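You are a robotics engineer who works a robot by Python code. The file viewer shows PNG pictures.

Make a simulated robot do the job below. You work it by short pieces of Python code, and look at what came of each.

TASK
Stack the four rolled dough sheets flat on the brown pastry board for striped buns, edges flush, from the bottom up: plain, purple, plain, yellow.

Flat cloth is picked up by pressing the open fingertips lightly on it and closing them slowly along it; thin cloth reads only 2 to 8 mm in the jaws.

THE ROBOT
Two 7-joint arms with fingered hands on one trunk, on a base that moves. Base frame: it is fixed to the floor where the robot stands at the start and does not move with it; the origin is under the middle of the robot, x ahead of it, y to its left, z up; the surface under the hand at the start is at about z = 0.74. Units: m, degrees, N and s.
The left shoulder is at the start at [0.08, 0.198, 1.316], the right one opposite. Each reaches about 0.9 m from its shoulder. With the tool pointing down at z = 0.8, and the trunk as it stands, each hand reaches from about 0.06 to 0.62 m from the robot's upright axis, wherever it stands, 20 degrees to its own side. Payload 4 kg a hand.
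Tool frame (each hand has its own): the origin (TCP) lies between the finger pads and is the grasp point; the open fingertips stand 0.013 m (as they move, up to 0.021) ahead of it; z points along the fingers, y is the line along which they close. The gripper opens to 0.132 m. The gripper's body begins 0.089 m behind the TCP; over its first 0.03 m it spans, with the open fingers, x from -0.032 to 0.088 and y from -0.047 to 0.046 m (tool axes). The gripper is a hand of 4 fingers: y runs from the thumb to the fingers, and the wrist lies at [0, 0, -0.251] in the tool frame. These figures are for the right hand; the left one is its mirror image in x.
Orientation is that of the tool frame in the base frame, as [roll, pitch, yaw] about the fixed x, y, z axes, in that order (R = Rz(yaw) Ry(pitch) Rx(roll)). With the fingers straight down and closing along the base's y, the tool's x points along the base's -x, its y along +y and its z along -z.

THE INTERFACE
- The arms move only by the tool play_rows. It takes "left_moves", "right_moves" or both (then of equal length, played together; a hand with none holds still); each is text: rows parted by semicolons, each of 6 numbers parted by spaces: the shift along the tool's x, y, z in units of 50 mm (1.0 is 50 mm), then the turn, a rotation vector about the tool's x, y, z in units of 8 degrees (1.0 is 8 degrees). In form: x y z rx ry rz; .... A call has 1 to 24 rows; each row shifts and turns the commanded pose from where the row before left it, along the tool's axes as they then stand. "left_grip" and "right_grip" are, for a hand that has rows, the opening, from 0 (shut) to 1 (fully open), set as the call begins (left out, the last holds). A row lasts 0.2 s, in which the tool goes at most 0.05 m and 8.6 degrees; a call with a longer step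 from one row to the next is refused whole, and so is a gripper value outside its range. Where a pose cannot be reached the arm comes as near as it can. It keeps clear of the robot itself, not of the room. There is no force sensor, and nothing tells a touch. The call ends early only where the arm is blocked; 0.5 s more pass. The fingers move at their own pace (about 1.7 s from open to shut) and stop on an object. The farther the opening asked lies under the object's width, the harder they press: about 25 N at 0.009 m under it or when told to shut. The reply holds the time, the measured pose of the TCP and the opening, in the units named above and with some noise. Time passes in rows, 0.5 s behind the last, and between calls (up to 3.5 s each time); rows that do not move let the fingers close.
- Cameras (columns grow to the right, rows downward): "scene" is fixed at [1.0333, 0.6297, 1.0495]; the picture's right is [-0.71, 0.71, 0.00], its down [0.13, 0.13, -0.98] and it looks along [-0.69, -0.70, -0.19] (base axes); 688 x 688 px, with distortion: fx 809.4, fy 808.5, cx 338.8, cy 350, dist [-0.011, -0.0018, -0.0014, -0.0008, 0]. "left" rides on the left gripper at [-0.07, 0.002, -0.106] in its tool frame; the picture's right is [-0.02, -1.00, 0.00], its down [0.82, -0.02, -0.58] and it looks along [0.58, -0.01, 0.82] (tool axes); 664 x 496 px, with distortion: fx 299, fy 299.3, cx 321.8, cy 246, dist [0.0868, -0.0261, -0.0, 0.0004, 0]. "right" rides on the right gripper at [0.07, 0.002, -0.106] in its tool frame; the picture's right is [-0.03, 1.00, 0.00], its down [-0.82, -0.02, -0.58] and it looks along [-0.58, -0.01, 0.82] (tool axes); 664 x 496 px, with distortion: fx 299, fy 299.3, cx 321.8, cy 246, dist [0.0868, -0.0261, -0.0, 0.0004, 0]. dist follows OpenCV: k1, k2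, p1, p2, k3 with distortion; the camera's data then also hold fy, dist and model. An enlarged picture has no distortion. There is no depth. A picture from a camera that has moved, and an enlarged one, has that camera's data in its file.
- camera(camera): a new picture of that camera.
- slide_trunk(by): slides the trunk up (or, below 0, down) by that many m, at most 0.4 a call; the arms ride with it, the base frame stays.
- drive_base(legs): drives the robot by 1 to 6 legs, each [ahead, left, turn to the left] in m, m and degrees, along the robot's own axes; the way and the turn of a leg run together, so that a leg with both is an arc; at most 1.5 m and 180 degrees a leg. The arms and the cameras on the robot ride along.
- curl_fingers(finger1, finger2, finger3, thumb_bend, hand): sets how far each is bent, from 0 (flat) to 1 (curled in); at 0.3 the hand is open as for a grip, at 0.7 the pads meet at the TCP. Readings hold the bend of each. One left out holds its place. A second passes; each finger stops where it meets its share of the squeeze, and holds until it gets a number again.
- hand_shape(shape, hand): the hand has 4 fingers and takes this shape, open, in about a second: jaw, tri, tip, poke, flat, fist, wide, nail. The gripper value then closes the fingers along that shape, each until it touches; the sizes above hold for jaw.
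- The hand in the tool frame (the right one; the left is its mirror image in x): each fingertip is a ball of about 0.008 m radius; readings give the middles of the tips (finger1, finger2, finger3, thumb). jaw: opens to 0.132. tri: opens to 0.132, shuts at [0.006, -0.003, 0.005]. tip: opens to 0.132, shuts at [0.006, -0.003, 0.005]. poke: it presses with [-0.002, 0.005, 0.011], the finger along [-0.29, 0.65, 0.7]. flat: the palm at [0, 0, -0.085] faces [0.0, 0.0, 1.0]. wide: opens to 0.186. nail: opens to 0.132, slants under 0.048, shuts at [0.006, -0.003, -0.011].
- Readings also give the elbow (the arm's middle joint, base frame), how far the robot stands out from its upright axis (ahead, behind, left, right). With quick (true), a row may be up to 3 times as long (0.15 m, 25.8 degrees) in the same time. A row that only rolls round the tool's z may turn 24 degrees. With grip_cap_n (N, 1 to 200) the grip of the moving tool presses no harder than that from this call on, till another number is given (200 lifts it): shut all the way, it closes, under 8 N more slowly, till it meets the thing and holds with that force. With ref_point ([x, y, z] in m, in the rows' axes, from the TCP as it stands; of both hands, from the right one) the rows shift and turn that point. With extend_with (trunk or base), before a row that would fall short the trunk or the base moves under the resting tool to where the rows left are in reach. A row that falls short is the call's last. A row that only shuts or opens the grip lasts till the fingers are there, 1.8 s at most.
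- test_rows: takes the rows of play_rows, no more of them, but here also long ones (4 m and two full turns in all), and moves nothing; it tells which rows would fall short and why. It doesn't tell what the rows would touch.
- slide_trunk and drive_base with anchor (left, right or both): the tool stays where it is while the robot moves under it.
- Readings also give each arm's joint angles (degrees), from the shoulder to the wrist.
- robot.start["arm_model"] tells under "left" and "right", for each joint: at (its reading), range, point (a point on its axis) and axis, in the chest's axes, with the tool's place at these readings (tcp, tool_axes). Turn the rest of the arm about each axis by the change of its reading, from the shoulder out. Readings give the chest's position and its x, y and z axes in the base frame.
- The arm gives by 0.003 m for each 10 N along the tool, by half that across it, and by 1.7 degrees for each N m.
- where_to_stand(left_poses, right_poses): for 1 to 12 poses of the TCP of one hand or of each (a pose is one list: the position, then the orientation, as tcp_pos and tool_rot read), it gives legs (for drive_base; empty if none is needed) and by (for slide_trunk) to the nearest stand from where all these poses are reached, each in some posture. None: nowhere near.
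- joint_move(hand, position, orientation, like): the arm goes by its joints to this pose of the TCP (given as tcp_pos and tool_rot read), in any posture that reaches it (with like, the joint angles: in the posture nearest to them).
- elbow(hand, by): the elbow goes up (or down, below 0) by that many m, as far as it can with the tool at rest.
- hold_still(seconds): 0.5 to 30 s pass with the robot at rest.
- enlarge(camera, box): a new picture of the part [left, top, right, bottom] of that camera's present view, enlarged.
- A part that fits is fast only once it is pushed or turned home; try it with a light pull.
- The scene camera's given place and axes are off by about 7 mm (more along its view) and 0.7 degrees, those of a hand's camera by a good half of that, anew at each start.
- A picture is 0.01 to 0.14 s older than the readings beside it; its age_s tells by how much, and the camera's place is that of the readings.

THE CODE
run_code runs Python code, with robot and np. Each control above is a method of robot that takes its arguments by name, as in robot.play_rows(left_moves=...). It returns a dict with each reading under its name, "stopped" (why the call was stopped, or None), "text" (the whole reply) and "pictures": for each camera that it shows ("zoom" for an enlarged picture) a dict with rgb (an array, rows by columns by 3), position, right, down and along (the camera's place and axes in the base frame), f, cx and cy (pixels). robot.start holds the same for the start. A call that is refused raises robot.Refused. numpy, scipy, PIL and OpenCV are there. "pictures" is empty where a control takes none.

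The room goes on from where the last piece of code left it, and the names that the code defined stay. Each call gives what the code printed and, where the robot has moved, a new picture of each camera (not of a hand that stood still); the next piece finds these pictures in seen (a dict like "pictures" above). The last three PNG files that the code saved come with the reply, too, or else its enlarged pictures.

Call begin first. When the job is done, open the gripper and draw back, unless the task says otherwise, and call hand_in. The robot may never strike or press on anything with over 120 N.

Request:
begin()

```text
The code runs in /workdir/runs/start0.
t: 0.0
left_tcp_pos: [0.4288, 0.3188, 0.9438]
left_tool_rot: [180.0, 0.0, -180.0]
left_grip_width: 0.1316
left_shape: jaw
left_bend: [0.3, 0.3, 0.3, 0.3]
left_fingertips: [[-0.0176, 0.0741, 0.0053], [0.0182, 0.0735, 0.005], [0.0182, -0.0739, 0.0048], [-0.0173, -0.0735, 0.0053]]
left_joint angles: [19.3, -32.4, 89.5, 55.5, 59.8, -147.6, 130.6]
left_elbow: [0.1458, 0.2216, 1.1127]
right_tcp_pos: [0.4454, -0.1085, 0.9446]
right_tool_rot: [-180.0, 0.1, 180.0]
right_grip_width: 0.1319
right_shape: jaw
right_bend: [0.3, 0.3, 0.3, 0.3]
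right_fingertips: [[0.0184, 0.0744, 0.0053], [-0.0184, 0.0741, 0.0047], [-0.0183, -0.0739, 0.0055], [0.0176, -0.0746, 0.0055]]
right_joint angles: [-13.6, -23.0, 74.6, 66.5, 105.8, 163.9, 29.4]
right_elbow: [0.1663, -0.1763, 1.0879]
trunk travel left (down, up): [-0.725, 0.115]
robot x, y, heading: [-0.0022, -0.0015, 0.2]
stands out: [0.522, 0.275, 0.402, 0.279]
chest position: [0.003, 0.0005, 1.315]
chest axes: [[1.0, 0.0, -0.0016], [0.0, 1.0, -0.0004], [0.0016, 0.0004, 1.0]]
at 0 s; pictures: scene, right, left
```

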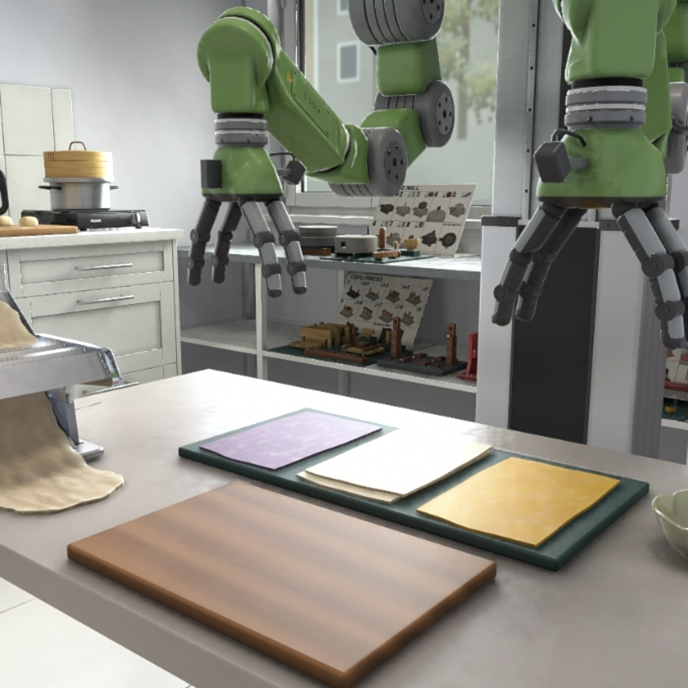

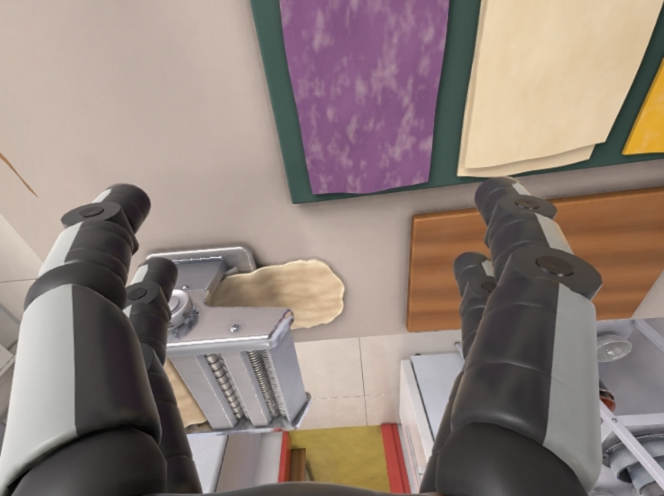

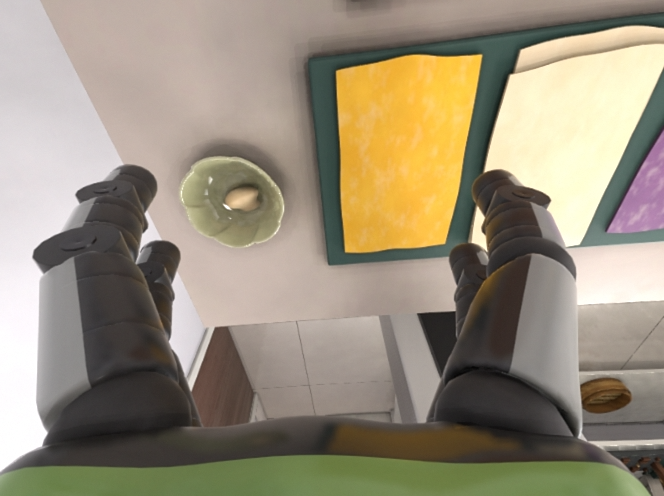

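```python
import numpy as np, cv2
from PIL import Image
print(robot.start.keys())
for k,v in robot.start['pictures'].items():
    print(k,{a:(b if a!='rgb' else b.shape) for a,b in v.items()})
print(robot.start['arm_model'])
r=robot.enlarge(camera='scene',box=[160,380,420,640])
Image.fromarray(r['pictures']['zoom']['rgb']).save('z1.png')
r=robot.enlarge(camera='scene',box=[280,390,520,550])
Image.fromarray(r['pictures']['zoom']['rgb']).save('z2.png')
r=robot.enlarge(camera='scene',box=[400,420,660,600])
Image.fromarray(r['pictures']['zoom']['rgb']).save('z3.png')
print({a:(b if a!='rgb' else b.shape) for a,b in r['pictures']['zoom'].items()})
```

```text
dict_keys(['stopped', 'text', 't', 'left_tcp_pos', 'left_tool_rot', 'left_grip_width', 'left_shape', 'left_bend', 'left_fingertips', 'left_joint angles', 'left_elbow', 'right_tcp_pos', 'right_tool_rot', 'right_grip_width', 'right_shape', 'right_bend', 'right_fingertips', 'right_joint angles', 'right_elbow', 'trunk travel left (down, up)', 'robot x, y, heading', 'stands out', 'chest position', 'chest axes', 'pictures', 'arm_model'])
scene {'position': array([1.0333, 0.6297, 1.0495]), 'right': array([-0.7085,  0.7057,  0.    ]), 'down': array([ 0.1328,  0.1333, -0.9821]), 'along': array([-0.6931, -0.6958, -0.1882]), 'f': 809.4, 'cx': 338.8, 'cy': 350.0, 'fy': 808.5, 'dist': array([-0.011 , -0.0018, -0.0014, -0.0008,  0.    ]), 'model': 'radial', 'age_s': 0.051, 'rgb': (688, 688, 3)}
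right {'position': array([ 0.3766, -0.1078,  1.0518]), 'right': array([2.540e-02, 9.997e-01, 4.000e-04]), 'down': array([ 0.8166, -0.021 ,  0.5768]), 'along': array([ 0.5766, -0.0144, -0.8169]), 'f': 299.0, 'cx': 321.8, 'cy': 246.0, 'fy': 299.3, 'dist': array([ 0.0868, -0.0261, -0.    ,  0.0004,  0.    ]), 'model': 'radial', 'age_s': 0.037, 'rgb': (496, 664, 3)}
left {'position': array([0.4964, 0.321 , 1.0502]), 'right': array([ 0.0253, -0.9997, -0.0016]), 'down': array([-0.816 , -0.0216,  0.5776]), 'along': array([-0.5774, -0.0133, -0.8163]), 'f': 299.0, 'cx': 321.8, 'cy': 246.0, 'fy': 299.3, 'dist': array([ 0.0868, -0.0261, -0.    ,  0.0004,  0.    ]), 'model': 'radial', 'age_s': 0.035, 'rgb': (496, 664, 3)}
{'left': {'at': [19.26, -32.39, 89.52, 55.49, 59.84, -147.62, 130.57], 'range': [[-107.0, 107.0], [-66.0, 124.0], [-26.0, 95.0], [2.0, 147.0], [-164.0, 164.0], [-164.0, 164.0], [-172.0, 172.0]], 'point': [[0.0777, 0.1969, 0.1004], [0.0779, 0.197, 0.0003], [-0.0068, 0.1673, -0.1416], [0.1449, 0.2204, -0.2022], [0.2431, 0.2547, -0.1978], [0.4237, 0.3178, -0.1177], [0.4239, 0.3179, -0.1877]], 'axis': [[-0.0016, -0.0004, 1.0], [0.3299, -0.944, 0.0001], [0.3299, -0.944, 0.0001], [0.3299, -0.944, 0.0001], [-0.8708, -0.3044, -0.3861], [-0.5649, -0.6583, 0.4976], [-0.0029, -0.0015, 1.0]], 'slides': [False, False, False, False, False, False, False], 'tcp': [0.4245, 0.3182, -0.369], 'tool_axes': [[-1.0, 0.0004, -0.0029], [0.0004, 1.0, 0.0014], [0.0029, 0.0015, -1.0]]}, 'right': {'at': [-13.56, -23.0, 74.61, 66.48, 105.79, 163.89, 29.35], 'range': [[-107.0, 107.0], [-66.0, 124.0], [-26.0, 95.0], [2.0, 147.0], [-164.0, 164.0], [-164.0, 164.0], [-172.0, 172.0]], 'point': [[0.0777, -0.1981, 0.1002], [0.0779, -0.1981, 0.0002], [0.0144, -0.2134, -0.1545], [0.1642, -0.1773, -0.2303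], [0.2644, -0.1531, -0.2159], [0.4422, -0.1102, -0.1179], [0.4423, -0.1102, -0.1879]], 'axis': [[0.0016, 0.0004, -1.0], [0.2344, -0.9721, 0.0], [0.2344, -0.9721, 0.0], [0.2344, -0.9721, 0.0], [0.8568, 0.2066, 0.4724], [0.756, 0.4247, -0.4982], [0.0024, 0.0005, -1.0]], 'slides': [False, False, False, False, False, False, False], 'tcp': [0.4428, -0.1101, -0.3693], 'tool_axes': [[-1.0, 0.0001, -0.0024], [0.0001, 1.0, 0.0005], [0.0024, 0.0005, -1.0]]}}
{'position': array([1.0333, 0.6297, 1.0495]), 'right': array([-0.7085,  0.7057,  0.    ]), 'down': array([ 0.1328,  0.1333, -0.9821]), 'along': array([-0.6931, -0.6958, -0.1882]), 'f': 2128.5, 'cx': -161.1, 'cy': -79.3, 'age_s': 0.051, 'rgb': (688, 688, 3)}
at 0 s; pictures: z1.png, z2.png, z3.png
```

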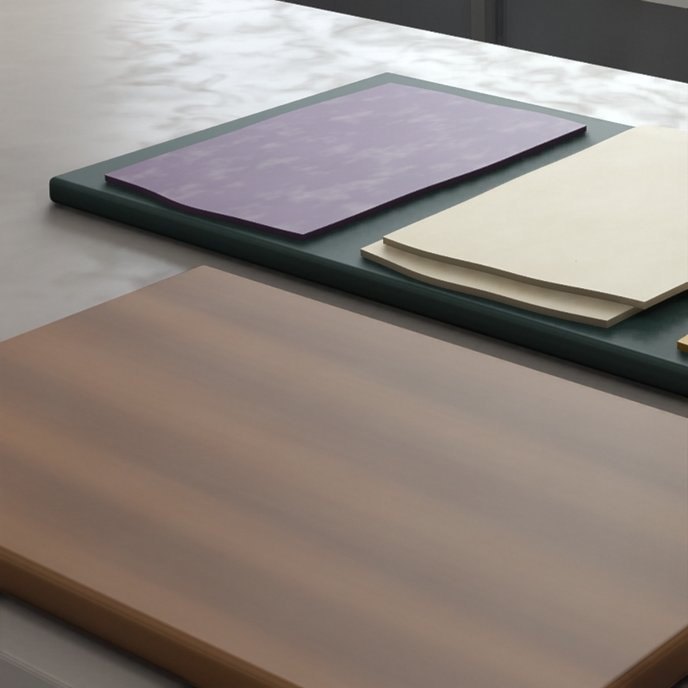

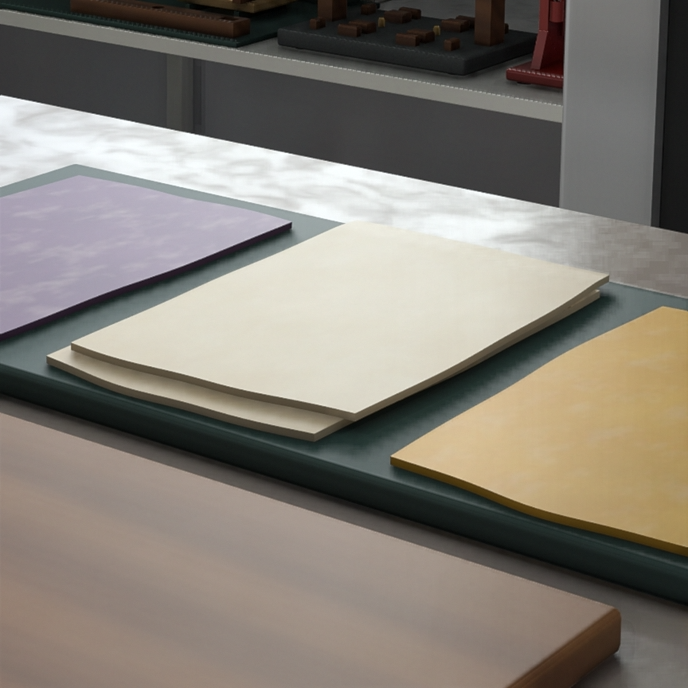

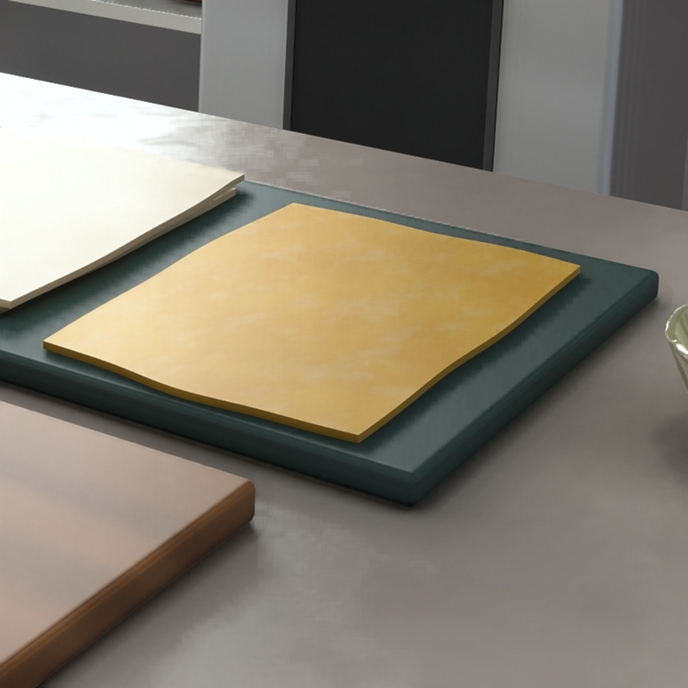

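```python
from scipy.spatial.transform import Rotation as Rot
def ray(p,u,v):
    if 'dist' in p and p.get('dist') is not None:
        K=np.array([[p['f'],0,p['cx']],[0,p.get('fy',p['f']),p['cy']],[0,0,1.]])
        x,y=cv2.undistortPoints(np.array([[[u,v]]],float),K,np.array(p['dist'],float))[0,0]
    else:
        x=(u-p['cx'])/p['f']; y=(v-p['cy'])/p.get('fy',p['f'])
    d=x*np.array(p['right'])+y*np.array(p['down'])+np.array(p['along'])
    return np.array(p['position']),d/np.linalg.norm(d)
def onz(p,u,v,z):
    o,d=ray(p,u,v); return o+d*(z-o[2])/d[2]
def proj(p,P):
    P=np.atleast_2d(P)-np.array(p['position'])
    c=np.stack([P@np.array(p['right']),P@np.array(p['down']),P@np.array(p['along'])],1)
    x=c[:,0]/c[:,2]; y=c[:,1]/c[:,2]
    if p.get('dist') is not None:
        k1,k2,p1,p2,k3=p['dist']; r2=x*x+y*y
        f=1+k1*r2+k2*r2*r2+k3*r2**3
        x,y=x*f+2*p1*x*y+p2*(r2+2*x*x), y*f+p1*(r2+2*y*y)+2*p2*x*y
    return np.stack([x*p['f']+p['cx'],y*p.get('fy',p['f'])+p['cy']],1)
def tri(obs):
    A=np.zeros((3,3));b=np.zeros(3)
    rs=[ray(*o) for o in obs]
    for o,d in rs:
        M=np.eye(3)-np.outer(d,d);A+=M;b+=M@o
    P=np.linalg.solve(A,b)
    return P,[np.linalg.norm(np.cross(P-o,d)) for o,d in rs]
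np.set_printoptions(precision=4,suppress=True,linewidth=150)
S0=robot.start['pictures']
sc,rc,lc=S0['scene'],S0['right'],S0['left']
print('purple far right',tri([(sc,200,446),(rc,312,194)]))
print('purple far left',tri([(sc,275,468),(rc,429,183)]))
print('yellow far left',tri([(sc,536,545),(lc,336,70)]))
print('yellow far right',tri([(sc,416,509),(lc,483,54)]))
print('yellow near left',tri([(sc,619,480),(lc,344,253)]))
print('yellow near right',tri([(sc,511,457),(lc,446,244)]))
print('board near right',tri([(sc,237,480),(rc,414,215)]))
print('board far right',tri([(sc,68,546),(rc,407,331)]))
for n,pts in dict(board=[(237,480),(68,546),(345,675),(495,562)],mat=[(179,448),(307,408),(648,483),(557,560)],purple=[(200,446),(275,468),(382,427),(307,411)],plain=[(305,470),(404,495),(492,446),(400,428)],yellow=[(416,509),(536,545),(619,480),(511,457)]).items():
    print(n,np.array([onz(sc,u,v,0.755) for u,v in pts]))
```

```text
purple far right (array([ 0.5127, -0.1212,  0.7638]), [np.float64(0.0003554931000643201), np.float64(0.00035549310006435764)])
purple far left (array([ 0.503 , -0.0013,  0.7643]), [np.float64(0.0017498923919880374), np.float64(0.001749892391987858)])
yellow far left (array([0.4719, 0.305 , 0.7643]), [np.float64(0.0050155629225399805), np.float64(0.005015562922540033)])
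yellow far right (array([0.4842, 0.1882, 0.7637]), [np.float64(0.007098306978203339), np.float64(0.007098306978203297)])
yellow near left (array([0.2926, 0.2874, 0.7714]), [np.float64(0.003881394298151164), np.float64(0.0038813942981511694)])
yellow near right (array([0.3072, 0.1722, 0.7703]), [np.float64(0.005206659229937013), np.float64(0.005206659229937065)])
board near right (array([ 0.5443, -0.0101,  0.759 ]), [np.float64(0.00047926127520955044), np.float64(0.0004792612752095589)])
board far right (array([0.7425, 0.0102, 0.7561]), [np.float64(0.0007172461059508222), np.float64(0.0007172461059507294)])
board [[ 0.5378 -0.0193  0.755 ]
 [ 0.7413  0.0091  0.755 ]
 [ 0.7082  0.3089  0.755 ]
 [ 0.5087  0.2839  0.755 ]]
mat [[ 0.5188 -0.155   0.755 ]
 [ 0.2868 -0.1831  0.755 ]
 [ 0.2412  0.2909  0.755 ]
 [ 0.4697  0.318   0.755 ]]
purple [[ 0.4965 -0.1439  0.755 ]
 [ 0.4847 -0.0203  0.755 ]
 [ 0.2826 -0.0448  0.755 ]
 [ 0.2977 -0.1713  0.755 ]]
plain [[ 0.4658  0.0078  0.755 ]
 [ 0.4465  0.133   0.755 ]
 [ 0.2497  0.1024  0.755 ]
 [ 0.2696 -0.0254  0.755 ]]
yellow [[0.4664 0.1651 0.755 ]
 [0.4564 0.29   0.755 ]
 [0.2539 0.2651 0.755 ]
 [0.269  0.1416 0.755 ]]
at 0 s; pictures: none, as the robot has not moved
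```

```python
def R_of(rpy): return Rot.from_euler('xyz',rpy,degrees=True).as_matrix()
def rpy_of(R): return Rot.from_matrix(R).as_euler('xyz',degrees=True)
LAST={'r':robot.start}
CMD={}
def sync(n=4,hands=('left','right')):
    P={h:[] for h in hands};Q={h:[] for h in hands}
    for i in range(n):
        r=robot.hold_still(seconds=0.5)
        for h in hands:
            P[h].append(r[h+'_tcp_pos']);Q[h].append(R_of(r[h+'_tool_rot']))
    LAST['r']=r
    for h in hands:
        CMD[h]=(np.mean(P[h],0),Rot.from_matrix(np.array(Q[h])).mean().as_matrix())
        print(h,CMD[h][0],rpy_of(CMD[h][1]),'sd',np.std(P[h],0))
def mkrows(p0,R0,poses):
    rows=[]
    for p,R in poses:
        d=R0.T@(p-p0)/0.05; w=Rot.from_matrix(R0.T@R).as_rotvec(degrees=True)/8
        rows.append(' '.join('%.5f'%a for a in list(d)+list(w)))
        p0,R0=p,R
    return rows
def interp(p0,R0,p1,R1,step=0.025,astep=6):
    w=Rot.from_matrix(R0.T@R1).as_rotvec()
    n=max(1,int(np.ceil(max(np.linalg.norm(p1-p0)/step,np.degrees(np.linalg.norm(w))/astep))))
    return [(p0+(p1-p0)*i/n,R0@Rot.from_rotvec(w*i/n).as_matrix()) for i in range(1,n+1)]
def play(h,poses,grip=None,verbose=True,**kw):
    for i in range(0,len(poses),24):
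        ch=poses[i:i+24]
        a={h+'_moves':';'.join(mkrows(*CMD[h],ch))}
        if grip is not None: a[h+'_grip']=float(grip)
        r=robot.play_rows(**a,**kw); LAST['r']=r
        CMD[h]=(np.array(ch[-1][0]),np.array(ch[-1][1]))
        err=np.array(r[h+'_tcp_pos'])-CMD[h][0]
        if r['stopped'] or np.linalg.norm(err)>0.008:
            print('!! stopped/err',r['stopped'],err); print(r['text'])
            raise RuntimeError('motion fell short')
    if verbose:
        ae=np.degrees(Rot.from_matrix(R_of(r[h+'_tool_rot'])@CMD[h][1].T).as_rotvec())
        print(h,'t',r['t'],'pos',r[h+'_tcp_pos'],'err mm',np.round(err*1000,1),'angerr',np.round(ae,1),'w',r[h+'_grip_width'],'J',r[h+'_joint angles'])
    return r
def go(h,p=None,R=None,grip=None,step=0.025,astep=6,**kw):
    p0,R0=CMD[h]
    p=p0 if p is None else np.array(p,float); R=R0 if R is None else R
    return play(h,interp(p0,R0,p,R,step,astep),grip,**kw)
def test(h,wps):
    p0,R0=CMD[h]
    r=robot.test_rows(**{h+'_moves':';'.join(mkrows(p0,R0,[(np.array(p,float),R) for p,R in wps]))})
    print(r['text'])
sync()
for g in [0.8,0.6,0.5,0.4,0.3,0.2,0.1,0.05,0.0,1.0]:
    r=go('left',grip=g,verbose=False)
    print(g,r['t'],r['left_grip_width'],r['left_bend'],r['left_fingertips'])
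print(r['text'])
print(onz(lc,215,325,0.745),onz(lc,660,300,0.745))
```

```text
left [0.4291 0.3185 0.9441] [180.   -0.1 180. ] sd [0. 0. 0.]
right [ 0.4454 -0.1084  0.9446] [180.   0. 180.] sd [0.0001 0.0001 0.0001]
0.8 4.1 0.1056 [0.38, 0.38, 0.38, 0.39] [[-0.0172, 0.0607, 0.0064], [0.0179, 0.0613, 0.006], [0.0172, -0.0607, 0.0059], [-0.0173, -0.061, 0.006]]
0.6 5.6 0.0788 [0.46, 0.46, 0.46, 0.46] [[-0.0175, 0.047, 0.0049], [0.0186, 0.0469, 0.0056], [0.0186, -0.0468, 0.0048], [-0.0178, -0.0476, 0.005]]
0.5 6.6 0.066 [0.5, 0.5, 0.5, 0.5] [[-0.0177, 0.0411, 0.0058], [0.0179, 0.041, 0.0044], [0.0184, -0.0409, 0.0048], [-0.0174, -0.0408, 0.0047]]
0.4 7.6 0.0519 [0.55, 0.55, 0.55, 0.54] [[-0.0186, 0.0341, 0.0053], [0.0177, 0.034, 0.0046], [0.018, -0.0339, 0.005], [-0.0187, -0.0341, 0.0059]]
0.3 8.5 0.0404 [0.58, 0.58, 0.58, 0.58] [[-0.0174, 0.0276, 0.0052], [0.0181, 0.0282, 0.0053], [0.0179, -0.0275, 0.004], [-0.018, -0.0283, 0.0054]]
0.2 9.7 0.0275 [0.63, 0.63, 0.63, 0.62] [[-0.0174, 0.021, 0.005], [0.0179, 0.0209, 0.0047], [0.0172, -0.0209, 0.0059], [-0.0183, -0.0213, 0.0053]]
0.1 11.0 0.014 [0.68, 0.68, 0.68, 0.66] [[-0.0177, 0.0119, 0.0039], [0.0181, 0.0118, 0.0034], [0.0179, -0.0115, 0.0039], [-0.0178, -0.0129, 0.0036]]
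0.05 11.9 0.006 [0.68, 0.68, 0.68, 0.68] [[-0.0183, 0.0114, 0.0054], [0.0191, 0.0112, 0.005], [0.017, -0.0115, 0.0046], [-0.0178, -0.0112, 0.0052]]
0.0 12.8 0.0 [0.71, 0.71, 0.71, 0.7] [[-0.0175, 0.0049, 0.0044], [0.0184, 0.0044, 0.0044], [0.018, -0.0049, 0.0047], [-0.0178, -0.0042, 0.0042]]
1.0 14.1 0.1315 [0.3, 0.3, 0.3, 0.3] [[-0.0171, 0.074, 0.0051], [0.0181, 0.0735, 0.0051], [0.0182, -0.0743, 0.0051], [-0.0189, -0.0738, 0.0055]]
t: 14.1
left_tcp_pos: [0.427, 0.3196, 0.9451]
left_tool_rot: [180.0, -0.1, -180.0]
left_grip_width: 0.1315
left_shape: jaw
left_bend: [0.3, 0.3, 0.3, 0.3]
left_fingertips: [[-0.0171, 0.074, 0.0051], [0.0181, 0.0735, 0.0051], [0.0182, -0.0743, 0.0051], [-0.0189, -0.0738, 0.0055]]
left_joint angles: [19.2, -32.7, 89.8, 55.5, 60.0, -147.8, 130.7]
left_elbow: [0.1433, 0.2185, 1.1139]
right_tcp_pos: [0.4453, -0.1083, 0.9446]
right_tool_rot: [-180.0, 0.0, 180.0]
right_grip_width: 0.1319
right_shape: jaw
right_bend: [0.3, 0.3, 0.3, 0.3]
right_fingertips: [[0.0184, 0.0744, 0.0053], [-0.0184, 0.0741, 0.0047], [-0.0183, -0.0739, 0.0055], [0.0176, -0.0746, 0.0055]]
right_joint angles: [-13.6, -23.0, 74.7, 66.3, 105.7, 164.0, 29.3]
right_elbow: [0.1663, -0.1763, 1.0879]
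left joints allow a turn about the tool's z of: [310.0, -40.0]
trunk travel left (down, up): [-0.725, 0.115]
robot x, y, heading: [-0.0022, -0.0015, 0.2]
stands out: [0.522, 0.275, 0.401, 0.279]
chest position: [0.003, 0.0005, 1.315]
chest axes: [[1.0, 0.0, -0.0016], [0.0, 1.0, -0.0004], [0.0016, 0.0004, 1.0]]
[0.1303 0.4736 0.745 ] [ 0.2046 -0.1354  0.745 ]
at 14 s; pictures: scene
```

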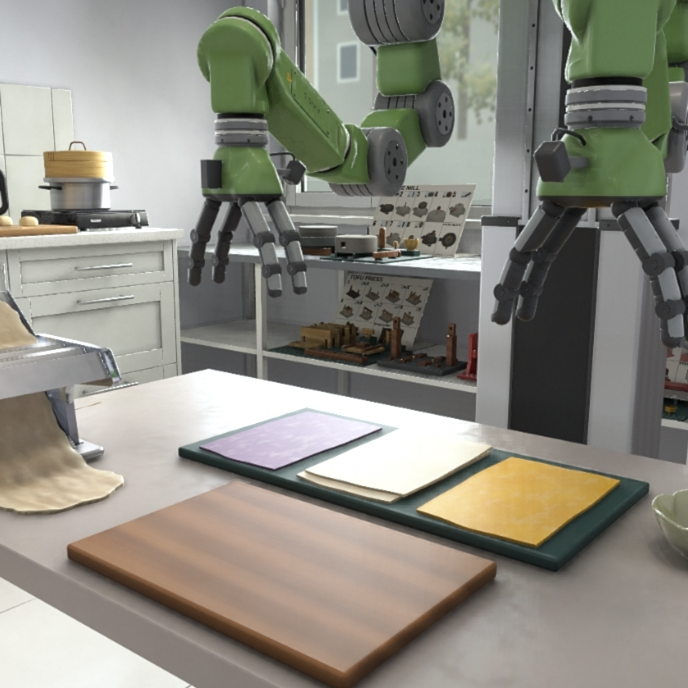

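```python
def Rz(a): return Rot.from_euler('z',a,degrees=True).as_matrix()
def Ry(a): return Rot.from_euler('y',a,degrees=True).as_matrix()
def Rx(a): return Rot.from_euler('x',a,degrees=True).as_matrix()
RD=R_of([180,0,180])
def Rdown(yaw): return Rz(yaw)@RD
sync(1)
go('right',[0.42,-0.25,0.97],Rdown(0))
Rs=Ry(-30)@RD
test('left',[([0.47,0.2,0.95],Rs),([0.47,0.07,0.95],Rs),([0.68,0.15,0.95],Rs)])
go('left',[0.47,0.2,0.95],Rs)
go('left',[0.47,0.07,0.95],Rs)
```

```text
left [0.427  0.3195 0.9451] [180.   -0.1 180. ] sd [0. 0. 0.]
right [ 0.4453 -0.1083  0.9446] [180.   0. 180.] sd [0. 0. 0.]
right t 17.0 pos [0.4202, -0.2506, 0.9697] err mm [ 0.2 -0.6 -0.3] angerr [-0.  0.  0.] w 0.1319 J [9.0, -36.9, 90.7, 63.9, 107.0, 162.5, 8.1]
every row is in reach
left fingertips at the last pose, as now bent (base frame): [[0.698, 0.223, 0.956], [0.666, 0.223, 0.937], [0.666, 0.075, 0.937], [0.698, 0.075, 0.955]]
!! stopped/err stopped in row 4 (left hand): the arm was blocked (arm near the robot's body); the commanded pose is now the measured one [-0.0296  0.0815 -0.0012]
t: 18.0
left_tcp_pos: [0.4404, 0.2815, 0.9488]
left_tool_rot: [179.7, 8.7, 180.0]
left_grip_width: 0.1315
left_shape: jaw
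left_bend: [0.3, 0.3, 0.3, 0.3]
left_fingertips: [[-0.0171, 0.074, 0.0051], [0.0181, 0.0735, 0.0051], [0.0182, -0.0743, 0.0051], [-0.0189, -0.0738, 0.0055]]
left_joint angles: [14.4, -39.0, 86.2, 69.5, 54.7, -138.3, 129.1]
left_elbow: [0.1221, 0.205, 1.0914]
right_tcp_pos: [0.421, -0.2505, 0.9699]
right_tool_rot: [-179.9, -0.2, 179.9]
right_grip_width: 0.1319
right_shape: jaw
right_bend: [0.3, 0.3, 0.3, 0.3]
right_fingertips: [[0.0184, 0.0744, 0.0053], [-0.0184, 0.0741, 0.0047], [-0.0183, -0.0739, 0.0055], [0.0176, -0.0746, 0.0055]]
right_joint angles: [9.0, -37.3, 92.4, 62.7, 106.4, 163.2, 7.5]
right_elbow: [0.1336, -0.2038, 1.1112]
left joints allow a turn about the tool's z of: [320.0, -10.0]
trunk travel left (down, up): [-0.72, 0.12]
robot x, y, heading: [-0.0022, -0.0015, 0.2]
stands out: [0.515, 0.275, 0.365, 0.334]
chest position: [0.0023, 0.0012, 1.3104]
chest axes: [[1.0, 0.0, -0.0019], [0.0, 1.0, -0.0005], [0.0019, 0.0005, 1.0]]
stopped in row 4 (left hand): the arm was blocked (arm near the robot's body); the commanded pose is now the measured one
Traceback (most recent call last):
  File "code4", line 11, in <module>
    go('left',[0.47,0.2,0.95],Rs)
    ~~^^^^^^^^^^^^^^^^^^^^^^^^^^^
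  File "code3", line 45, in go
    return play(h,interp(p0,R0,p,R,step,astep),grip,**kw)
  File "code3", line 37, in play
    raise RuntimeError('motion fell short')
RuntimeError: motion fell short
at 18 s; pictures: scene, right, left
```

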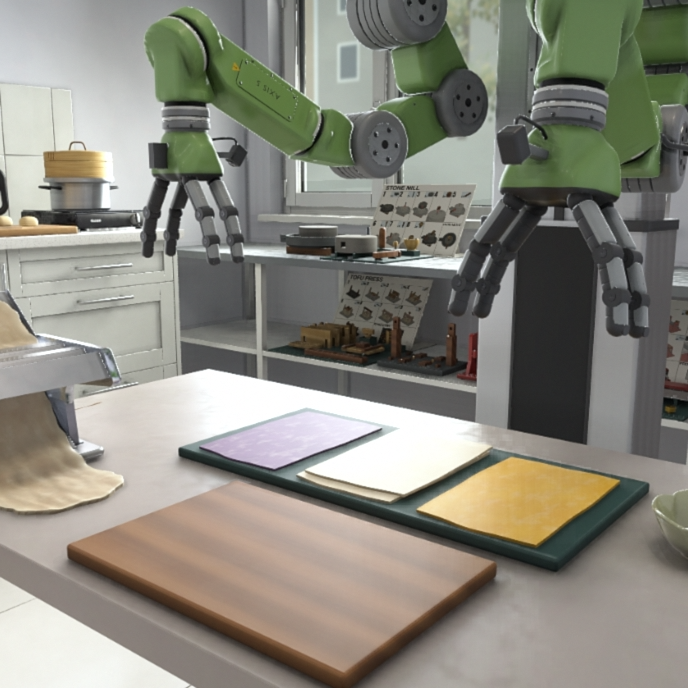

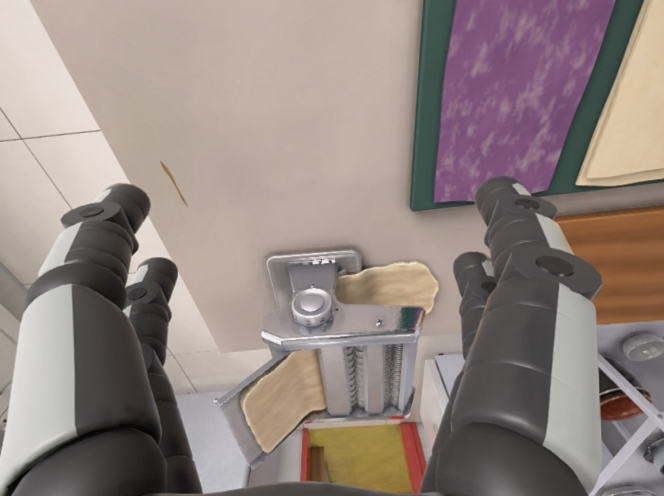

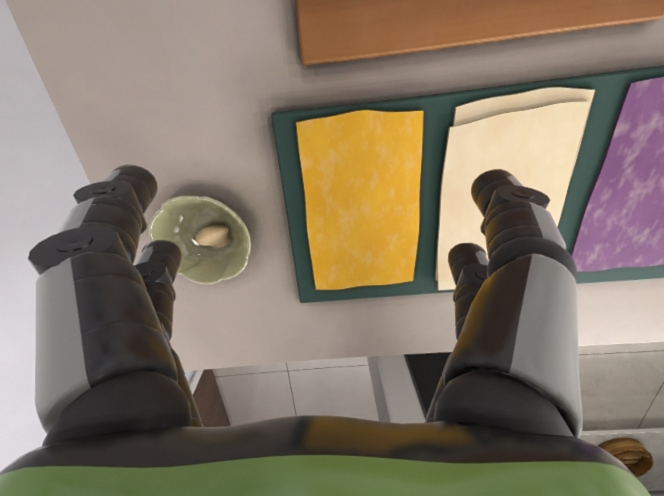

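```python
sync(1)
AM=robot.start['arm_model']
def fk(h,q):
    m=AM[h]; T=np.eye(4); pts=[]
    for i in range(7):
        a=np.array(m['axis'][i]);a=a/np.linalg.norm(a);p=np.array(m['point'][i])
        pts.append(T[:3,:3]@p+T[:3,3])
        Ri=Rot.from_rotvec(a*np.radians(q[i]-m['at'][i])).as_matrix()
        Ti=np.eye(4);Ti[:3,:3]=Ri;Ti[:3,3]=p-Ri@p
        T=T@Ti
    return T[:3,:3]@np.array(m['tcp'])+T[:3,3],T[:3,:3]@np.array(m['tool_axes']).T,np.array(pts)
r=LAST['r'];print(fk('left',r['left_joint angles']))
go('left',[0.48,0.28,0.93],Rdown(0))
r=robot.elbow(hand='left',by=-0.04);print(r['text'])
```

```text
left [0.44  0.281 0.949] [179.7   8.7 180. ] sd [0. 0. 0.]
right [ 0.4196 -0.2517  0.9707] [180.   -0.1 179.9] sd [0. 0. 0.]
(array([ 0.4379,  0.2809, -0.3606]), array([[-0.9879, -0.001 ,  0.1552],
       [-0.0001,  1.    ,  0.006 ],
       [-0.1552,  0.0058, -0.9879]]), array([[ 0.0777,  0.1969,  0.1004],
       [ 0.0779,  0.197 ,  0.0003],
       [-0.024 ,  0.1707, -0.1305],
       [ 0.1193,  0.2076, -0.2177],
       [ 0.2195,  0.2334, -0.2059],
       [ 0.3988,  0.2794, -0.1124],
       [ 0.4097,  0.2798, -0.1815]]))
left t 19.4 pos [0.4802, 0.2823, 0.9305] err mm [0.2 2.3 0.5] angerr [-0.2 -0.2  0.1] w 0.1315 J [12.0, -21.0, 84.5, 46.9, 55.9, -142.4, 133.9]
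t: 20.5
left_tcp_pos: [0.4799, 0.2818, 0.9307]
left_tool_rot: [179.7, 0.1, -180.0]
left_grip_width: 0.1315
left_shape: jaw
left_bend: [0.3, 0.3, 0.3, 0.3]
left_fingertips: [[-0.0171, 0.074, 0.0051], [0.0181, 0.0735, 0.0051], [0.0182, -0.0743, 0.0051], [-0.0189, -0.0738, 0.0055]]
left_joint angles: [11.8, -13.9, 69.8, 62.2, 72.8, -162.5, 151.1]
left_elbow: [0.1967, 0.2217, 1.0698]
right_tcp_pos: [0.4205, -0.2507, 0.9681]
right_tool_rot: [180.0, -0.1, 179.9]
right_grip_width: 0.1319
right_shape: jaw
right_bend: [0.3, 0.3, 0.3, 0.3]
right_fingertips: [[0.0184, 0.0744, 0.0053], [-0.0184, 0.0741, 0.0047], [-0.0183, -0.0739, 0.0055], [0.0176, -0.0746, 0.0055]]
right_joint angles: [9.0, -38.5, 96.4, 60.4, 104.7, 165.0, 5.7]
right_elbow: [0.1373, -0.2073, 1.1082]
trunk travel left (down, up): [-0.72, 0.12]
robot x, y, heading: [-0.0022, -0.0015, 0.2]
stands out: [0.574, 0.275, 0.364, 0.334]
chest position: [0.0025, 0.0009, 1.2981]
chest axes: [[1.0, 0.0, -0.0018], [0.0, 1.0, -0.0001], [0.0018, 0.0001, 1.0]]
at 20 s; pictures: scene, left
```

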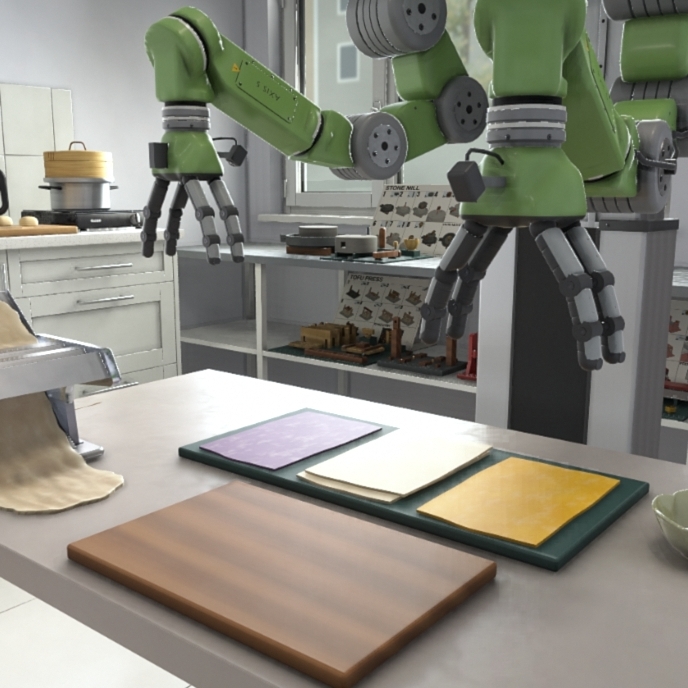

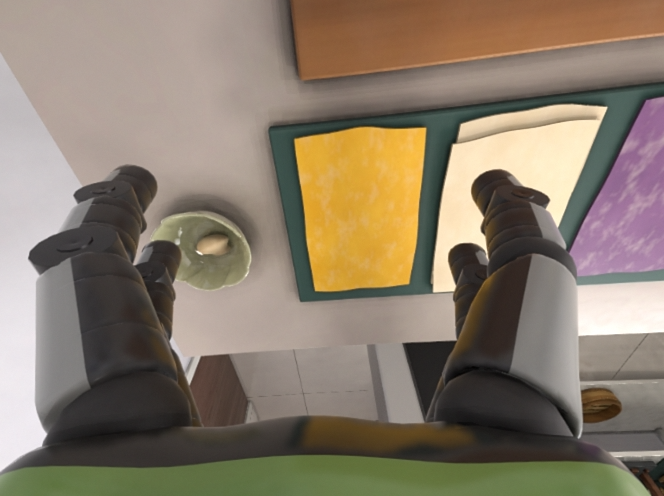

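```python
sync(1)
VIEWS=[]
def snap(cam,name=None):
    p=robot.camera(camera=cam)['pictures'][cam]
    if name: Image.fromarray(p['rgb']).save(name)
    return p
def zoom(cam,box,name=None):
    p=robot.enlarge(camera=cam,box=[int(b) for b in box])['pictures']['zoom']
    if name: Image.fromarray(p['rgb']).save(name)
    return p
def view(h):
    r=robot.camera(camera=h); p=r['pictures'][h]
    p['tcp']=np.array(r[h+'_tcp_pos']) if h+'_tcp_pos' in r else np.array(LAST['r'][h+'_tcp_pos'])
    p['R']=R_of(r[h+'_tool_rot'] if h+'_tool_rot' in r else LAST['r'][h+'_tool_rot']); p['h']=h
    VIEWS.append(p); return p
v=view('left')
go('left',[0.50,0.18,0.90],Rdown(0)); v=view('left'); Image.fromarray(v['rgb']).save('a.png')
go('left',[0.50,0.08,0.88],Rdown(0)); v=view('left'); Image.fromarray(v['rgb']).save('b.png')
test('left',[([0.45,0.065,0.90],Rdown(-96)),([0.45,0.065,0.775],Rdown(-96)),([0.5,0.065,0.96],Rdown(-96)),([0.62,0.06,0.96],Rdown(-6)),([0.62,0.22,0.775],Rdown(-6))])
print(robot.camera(camera='left').keys())
```

```text
left [0.4782 0.281  0.9305] [ 179.8    0.1 -179.9] sd [0. 0. 0.]
right [ 0.4202 -0.2507  0.9682] [180.   -0.1 179.9] sd [0. 0. 0.]
left t 22.9 pos [0.5024, 0.18, 0.9012] err mm [2.4 0.  1.2] angerr [-0.5  0.1  0.1] w 0.1315 J [-2.2, -12.4, 67.8, 54.7, 56.0, -142.2, 148.0]
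left t 24.4 pos [0.4994, 0.0788, 0.8805] err mm [-0.6 -1.2  0.5] angerr [-0.2  0.1  0.1] w 0.1315 J [-15.5, -9.5, 65.8, 50.0, 50.4, -134.8, 155.9]
every row is in reach
left fingertips at the last pose, as now bent (base frame): [[0.648, 0.291, 0.769], [0.612, 0.294, 0.769], [0.597, 0.147, 0.77], [0.633, 0.143, 0.77]]
dict_keys(['stopped', 'text', 'taken', 'pictures'])
at 24 s; pictures: scene, left, a.png, b.png
```

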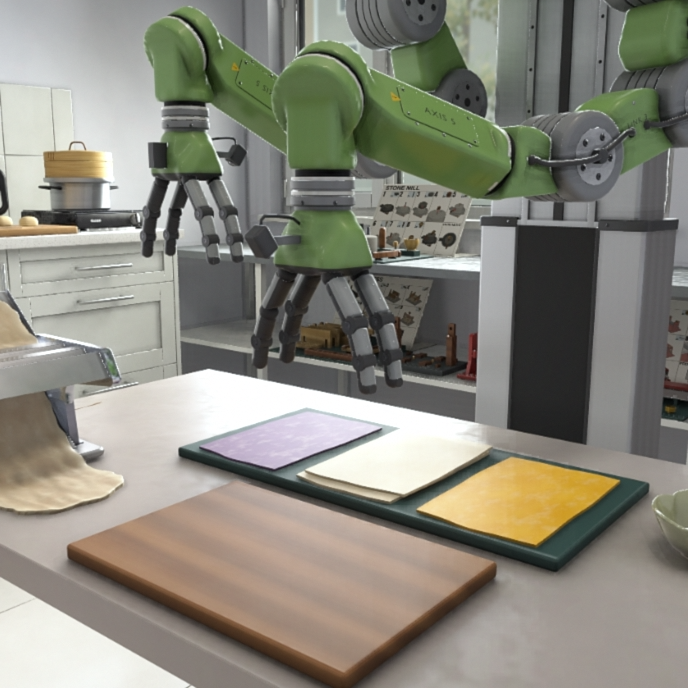

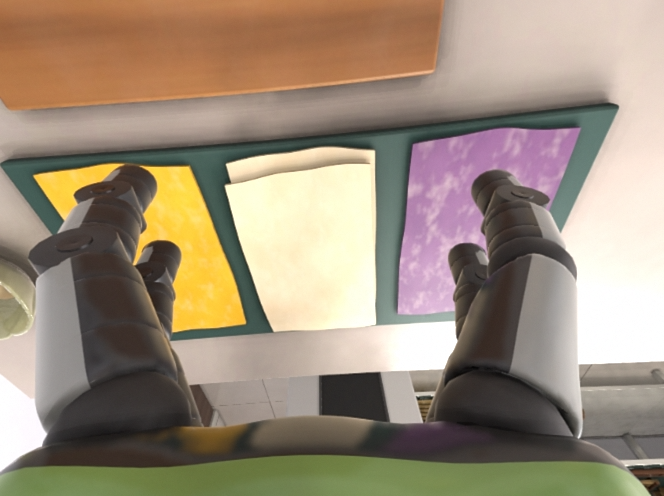

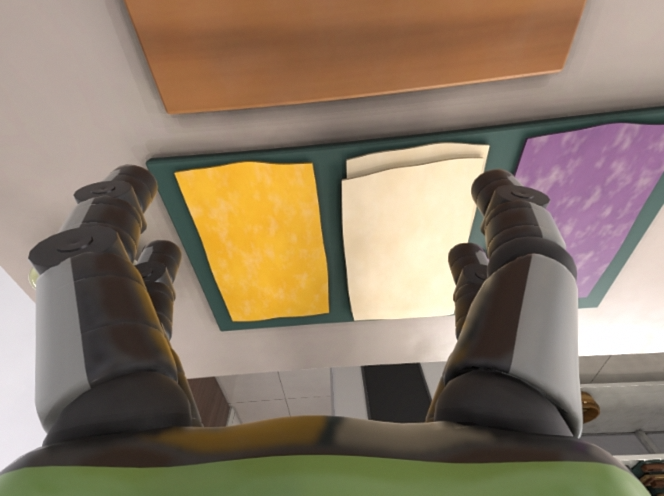

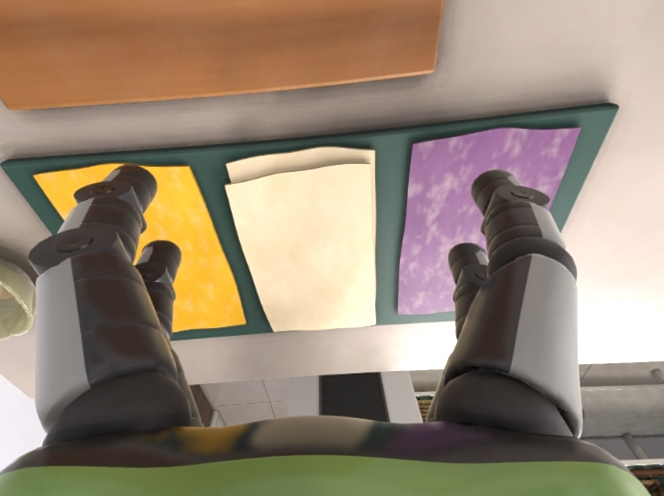

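```python
go('left',[0.47,0.05,0.89],Rdown(-48)); v=view('left'); Image.fromarray(v['rgb']).save('a.png')
go('left',[0.44,0.17,0.89],Rdown(-96)); v=view('left'); Image.fromarray(v['rgb']).save('b.png')
go('left',[0.44,0.03,0.89],Rdown(-96)); v=view('left'); Image.fromarray(v['rgb']).save('c.png')
```

```text
left t 26.3 pos [0.4723, 0.0498, 0.889] err mm [ 2.3 -0.2 -1. ] angerr [-0.  -0.1 -0.1] w 0.1315 J [-20.7, -12.5, 64.6, 58.2, 55.8, -142.5, 118.4]
left t 28.4 pos [0.443, 0.1707, 0.8895] err mm [ 3.   0.7 -0.5] angerr [-0.5  0.1 -0.1] w 0.1315 J [-4.0, -23.3, 62.4, 74.7, 62.5, -150.2, 60.0]
left t 30.0 pos [0.4443, 0.0285, 0.8912] err mm [ 4.3 -1.5  1.2] angerr [0. 0. 0.] w 0.1315 J [-24.8, -16.8, 65.3, 62.5, 57.2, -144.0, 75.8]
at 30 s; pictures: scene, left, a.png, b.png, c.png
```

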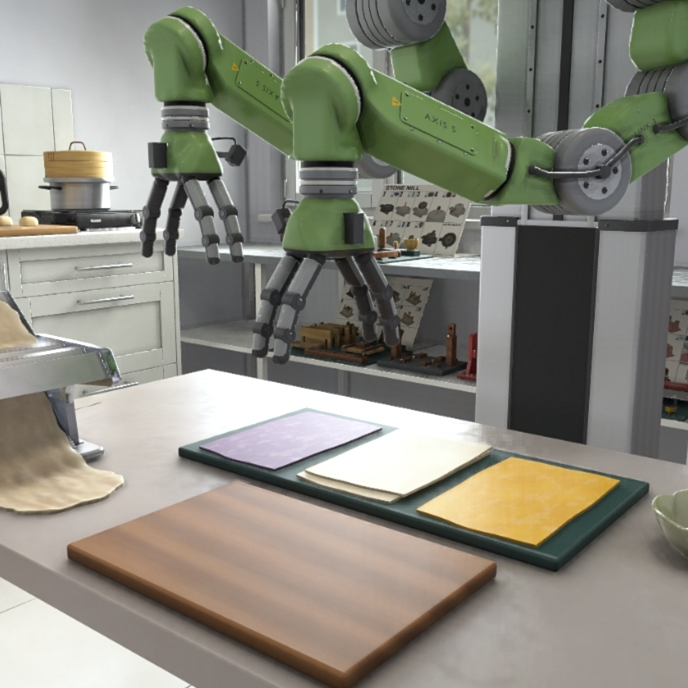

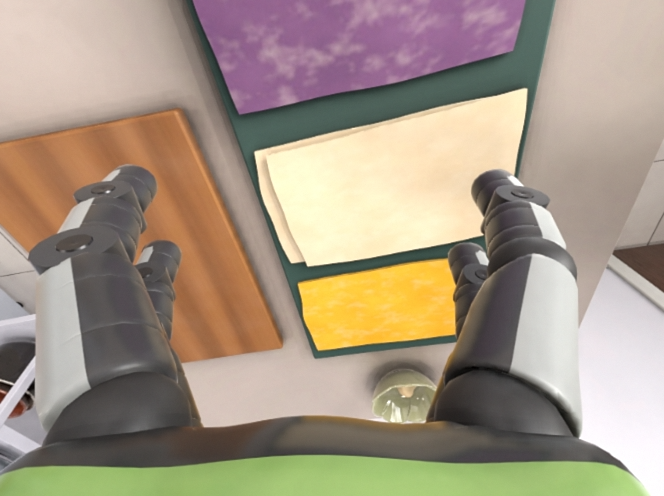

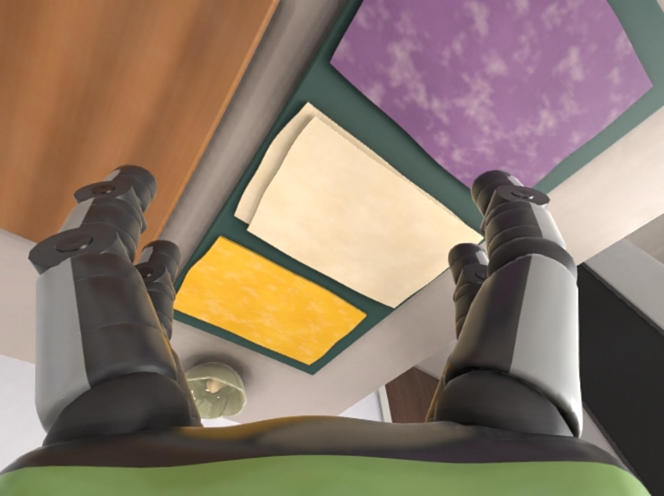

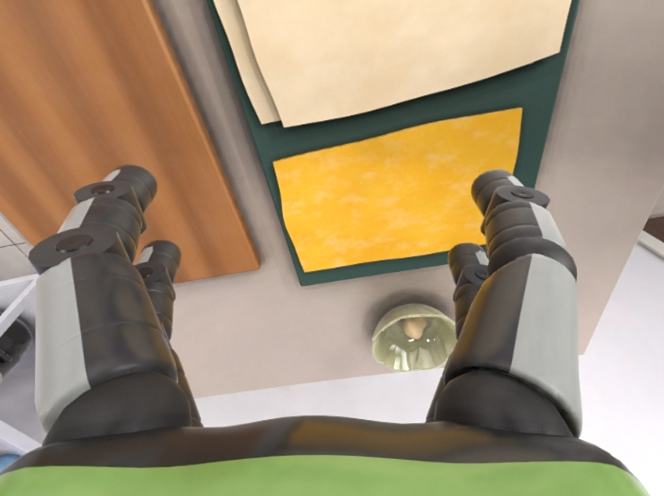

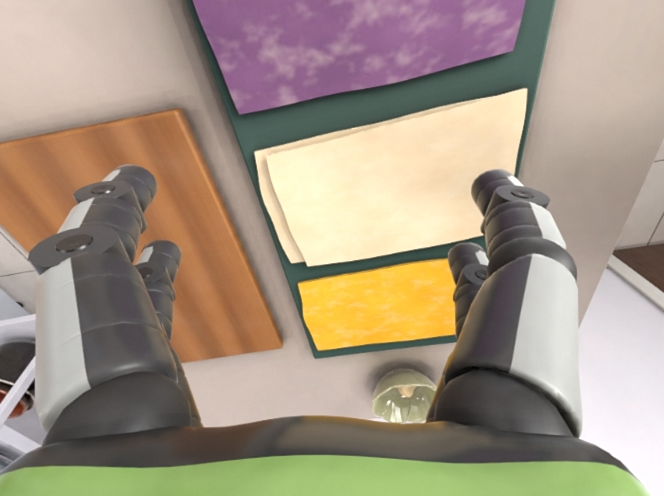

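```python
print(CMD['left'][0])
for i in range(3):
    r=robot.hold_still(seconds=0.7); print(r['left_tcp_pos'],r['left_tool_rot'],r['chest position'])
for i in range(3):
    r=robot.play_rows(left_moves='0 0 0 0 0 0'); print(r['left_tcp_pos'],r['left_tool_rot'],r['chest position'])
# names: sheet letter + F/N (far/near) + L/R (left=+y)
OBS=[
 {'YFL':(294,138),'YFR':(426,127),'YNL':(314,292),'YNR':(411,284),'AFL':(452,143),'BFL':(459,122),'BFR':(607,107),'PFL':(646,99)},
 {'YFL':(174,172),'YFR':(313,164),'YNL':(232,321),'YNR':(329,313),'AFL':(342,180),'AFR':(484,158),'BFL':(346,160),'BFR':(489,145),'PFL':(527,138),'ANL':(354,320)},
 {'YFL':(33,175),'YFR':(190,167),'YNR':(246,324),'AFL':(225,185),'AFR':(370,164),'BFL':(226,163),'BFR':(375,150),'PFL':(413,143),'PFR':(581,128),'PNL':(398,314),'ANL':(273,331),'ANR':(375,324)},
 {'PFL':(330,62),'PNR':(653,85),'BFR':(308,101),'AFR':(315,116),'AFL':(248,230),'BFL':(235,215),'ANL':(394,308),'YFR':(219,236),'YNR':(367,314),'YNL':(311,365)},
 {'AFL':(284,127),'BFL':(262,124),'ANL':(560,52),'YFR':(273,161),'YFL':(305,272),'YNR':(522,108)},
 {'PFL':(240,114),'PNL':(513,50),'BFR':(255,151),'AFR':(266,155),'AFL':(307,266),'BFL':(292,263),'ANR':(527,88),'YFR':(299,282),'YFL':(318,350)},
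]
OBS_sc={'PFR':(200,446),'PFL':(275,468),'PNL':(382,427),'PNR':(307,411),'YFL':(536,545),'YFR':(416,509),'YNL':(619,480),'YNR':(511,457)}
def subpix(p,uv,w=4):
    g=cv2.cvtColor(p['rgb'],cv2.COLOR_RGB2GRAY)
    c=cv2.cornerSubPix(g,np.array([[uv]],np.float32),(w,w),(-1,-1),(3,40,0.01))[0,0]
    return tuple(c) if np.linalg.norm(c-np.array(uv))<2.0 else uv
from scipy.optimize import least_squares
def camfix(p,d):
    # d: 3 translation (camera axes), 3 rotvec (camera axes)
    A=np.stack([p['right'],p['down'],p['along']],1); q=dict(p)
    q['position']=np.array(p['position'])+A@d[:3]
    B=A@Rot.from_rotvec(d[3:6]).as_matrix()
    q['right'],q['down'],q['along']=B.T
    return q
names=sorted({k for o in OBS for k in o})
OBS2=[{k:subpix(VIEWS[i],uv) for k,uv in o.items()} for i,o in enumerate(OBS)]
X0=np.array([np.mean([onz(VIEWS[i],*o[n],0.762) for i,o in enumerate(OBS2) if n in o],0) for n in names])
def res(x):
    X=x[12:].reshape(-1,3);out=[]
    for i,o in enumerate(OBS2):
        q=camfix(VIEWS[i],x[:6])
        for k,uv in o.items(): out+=list(proj(q,X[names.index(k)])[0]-uv)
    q=camfix(sc,x[6:12])
    for k,uv in OBS_sc.items(): out+=list(proj(q,X[names.index(k)])[0]-uv)
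    out+=list(x[:3]/0.004)+list(x[3:6]/0.007)+list(x[6:9]/0.007)+list(x[9:12]/0.012)
    zs=np.array([X[i,2]-(0.003 if n[0]=='A' else 0) for i,n in enumerate(names)])
    out+=list((zs-zs.mean())/0.0007)
    return np.array(out)
s=least_squares(res,np.r_[np.zeros(12),X0.ravel()],loss='soft_l1')
print(s.x[:6],s.x[6:12],np.sqrt(np.mean(s.fun**2)))
XC=dict(zip(names,s.x[12:].reshape(-1,3)))
for n in names: print(n,XC[n])
FIX={'left':s.x[:6],'scene':s.x[6:12],'right':np.zeros(6)}
```

```text
[0.44 0.03 0.89]
[0.4443, 0.0289, 0.8912] [179.8, 0.3, 83.9] [0.0023, -0.0008, 1.3112]
[0.4442, 0.029, 0.8913] [179.8, 0.3, 83.9] [0.0028, 0.0001, 1.312]
[0.4442, 0.029, 0.8913] [179.8, 0.3, 83.9] [0.0028, 0.0001, 1.312]
[0.4442, 0.029, 0.8913] [179.8, 0.3, 83.9] [0.0028, 0.0001, 1.312]
[0.4442, 0.029, 0.8913] [179.8, 0.3, 83.9] [0.0028, 0.0001, 1.312]
[0.4442, 0.029, 0.8913] [179.8, 0.3, 83.9] [0.0028, 0.0001, 1.312]
[ 0.0033 -0.0015 -0.0027 -0.0048  0.0002  0.0132] [-0.0031  0.0051 -0.0025 -0.01    0.0084 -0.0008] 0.5367192348754234
AFL [0.4667 0.1556 0.7527]
AFR [0.4861 0.0359 0.753 ]
ANL [0.2776 0.1294 0.7526]
ANR [0.291  0.0079 0.7526]
BFL [0.4837 0.1524 0.7497]
BFR [0.4959 0.0329 0.7493]
PFL [0.5006 0.0043 0.7496]
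PFR [ 0.5119 -0.1152  0.7496]
PNL [ 0.3062 -0.0158  0.7495]
PNR [ 0.3202 -0.1368  0.7496]
YFL [0.4698 0.3031 0.7497]
YFR [0.4807 0.1819 0.7494]
YNL [0.274  0.2824 0.7496]
YNR [0.2895 0.1616 0.7497]
at 33 s; pictures: scene
```

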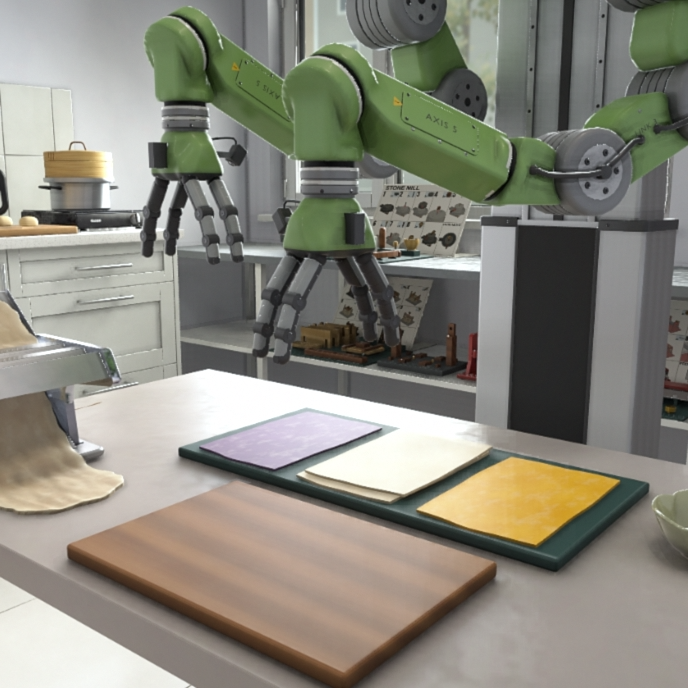

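```python
def resync(h):
    r=LAST['r']=robot.hold_still(seconds=0.5)
    CMD[h]=(np.array(r[h+'_tcp_pos']),R_of(r[h+'_tool_rot']))
def frame(c):
    F=(c['FL']+c['FR'])/2; N=(c['NL']+c['NR'])/2
    u=F-N;u[2]=0;L=np.linalg.norm(u);u/=L
    return F,N,u,L,np.degrees(np.arctan2(u[1],u[0]))
cA={k[1:]:v for k,v in XC.items() if k[0]=='A'}
F,N,u,L,ang=frame(cA);print(F,N,u,L,ang)
PK=F-u*0.048
resync('left')
go('left',[PK[0],PK[1],0.83],Rdown(ang-90),grip=0.38)
go('left',[PK[0],PK[1],0.785],step=0.012)
scf=camfix(sc,FIX['scene'])
c=proj(scf,[PK[0],PK[1],0.765])[0];print(c)
BOX=[c[0]-60,c[1]-70,c[0]+60,c[1]+50]
z=zoom('scene',BOX,'z1.png')
def tips(r,h):
    return np.array(r[h+'_tcp_pos'])+np.array(r[h+'_fingertips'])@R_of(r[h+'_tool_rot']).T
T=tips(LAST['r'],'left');print(T,proj(camfix(z,FIX['scene']),T))
```

```text
[0.4764 0.0958 0.7528] [0.2843 0.0686 0.7526] [0.9902 0.1398 0.    ] 0.19401006883879315 8.034190404802818
left t 34.8 pos [0.4287, 0.0903, 0.8304] err mm [-0.2  1.2  0.4] angerr [ 0.2  0.3 -0.2] w 0.0613 J [-17.4, -23.1, 58.1, 69.3, 48.3, -132.1, 73.6]
left t 36.3 pos [0.4274, 0.0915, 0.7841] err mm [-1.5  2.4 -0.9] angerr [ 0.2  0.3 -0.2] w 0.0494 J [-17.1, -20.6, 50.7, 68.3, 42.1, -122.4, 67.2]
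[379.1007 457.5334]
[[0.4607 0.078  0.7789]
 [0.4574 0.1138 0.7783]
 [0.3921 0.1052 0.7797]
 [0.3969 0.0687 0.7783]] [[181.6454 357.3549]
 [341.4987 402.2228]
 [540.7407 303.0656]
 [377.0803 274.2264]]
at 36 s; pictures: scene, left, z1.png
```

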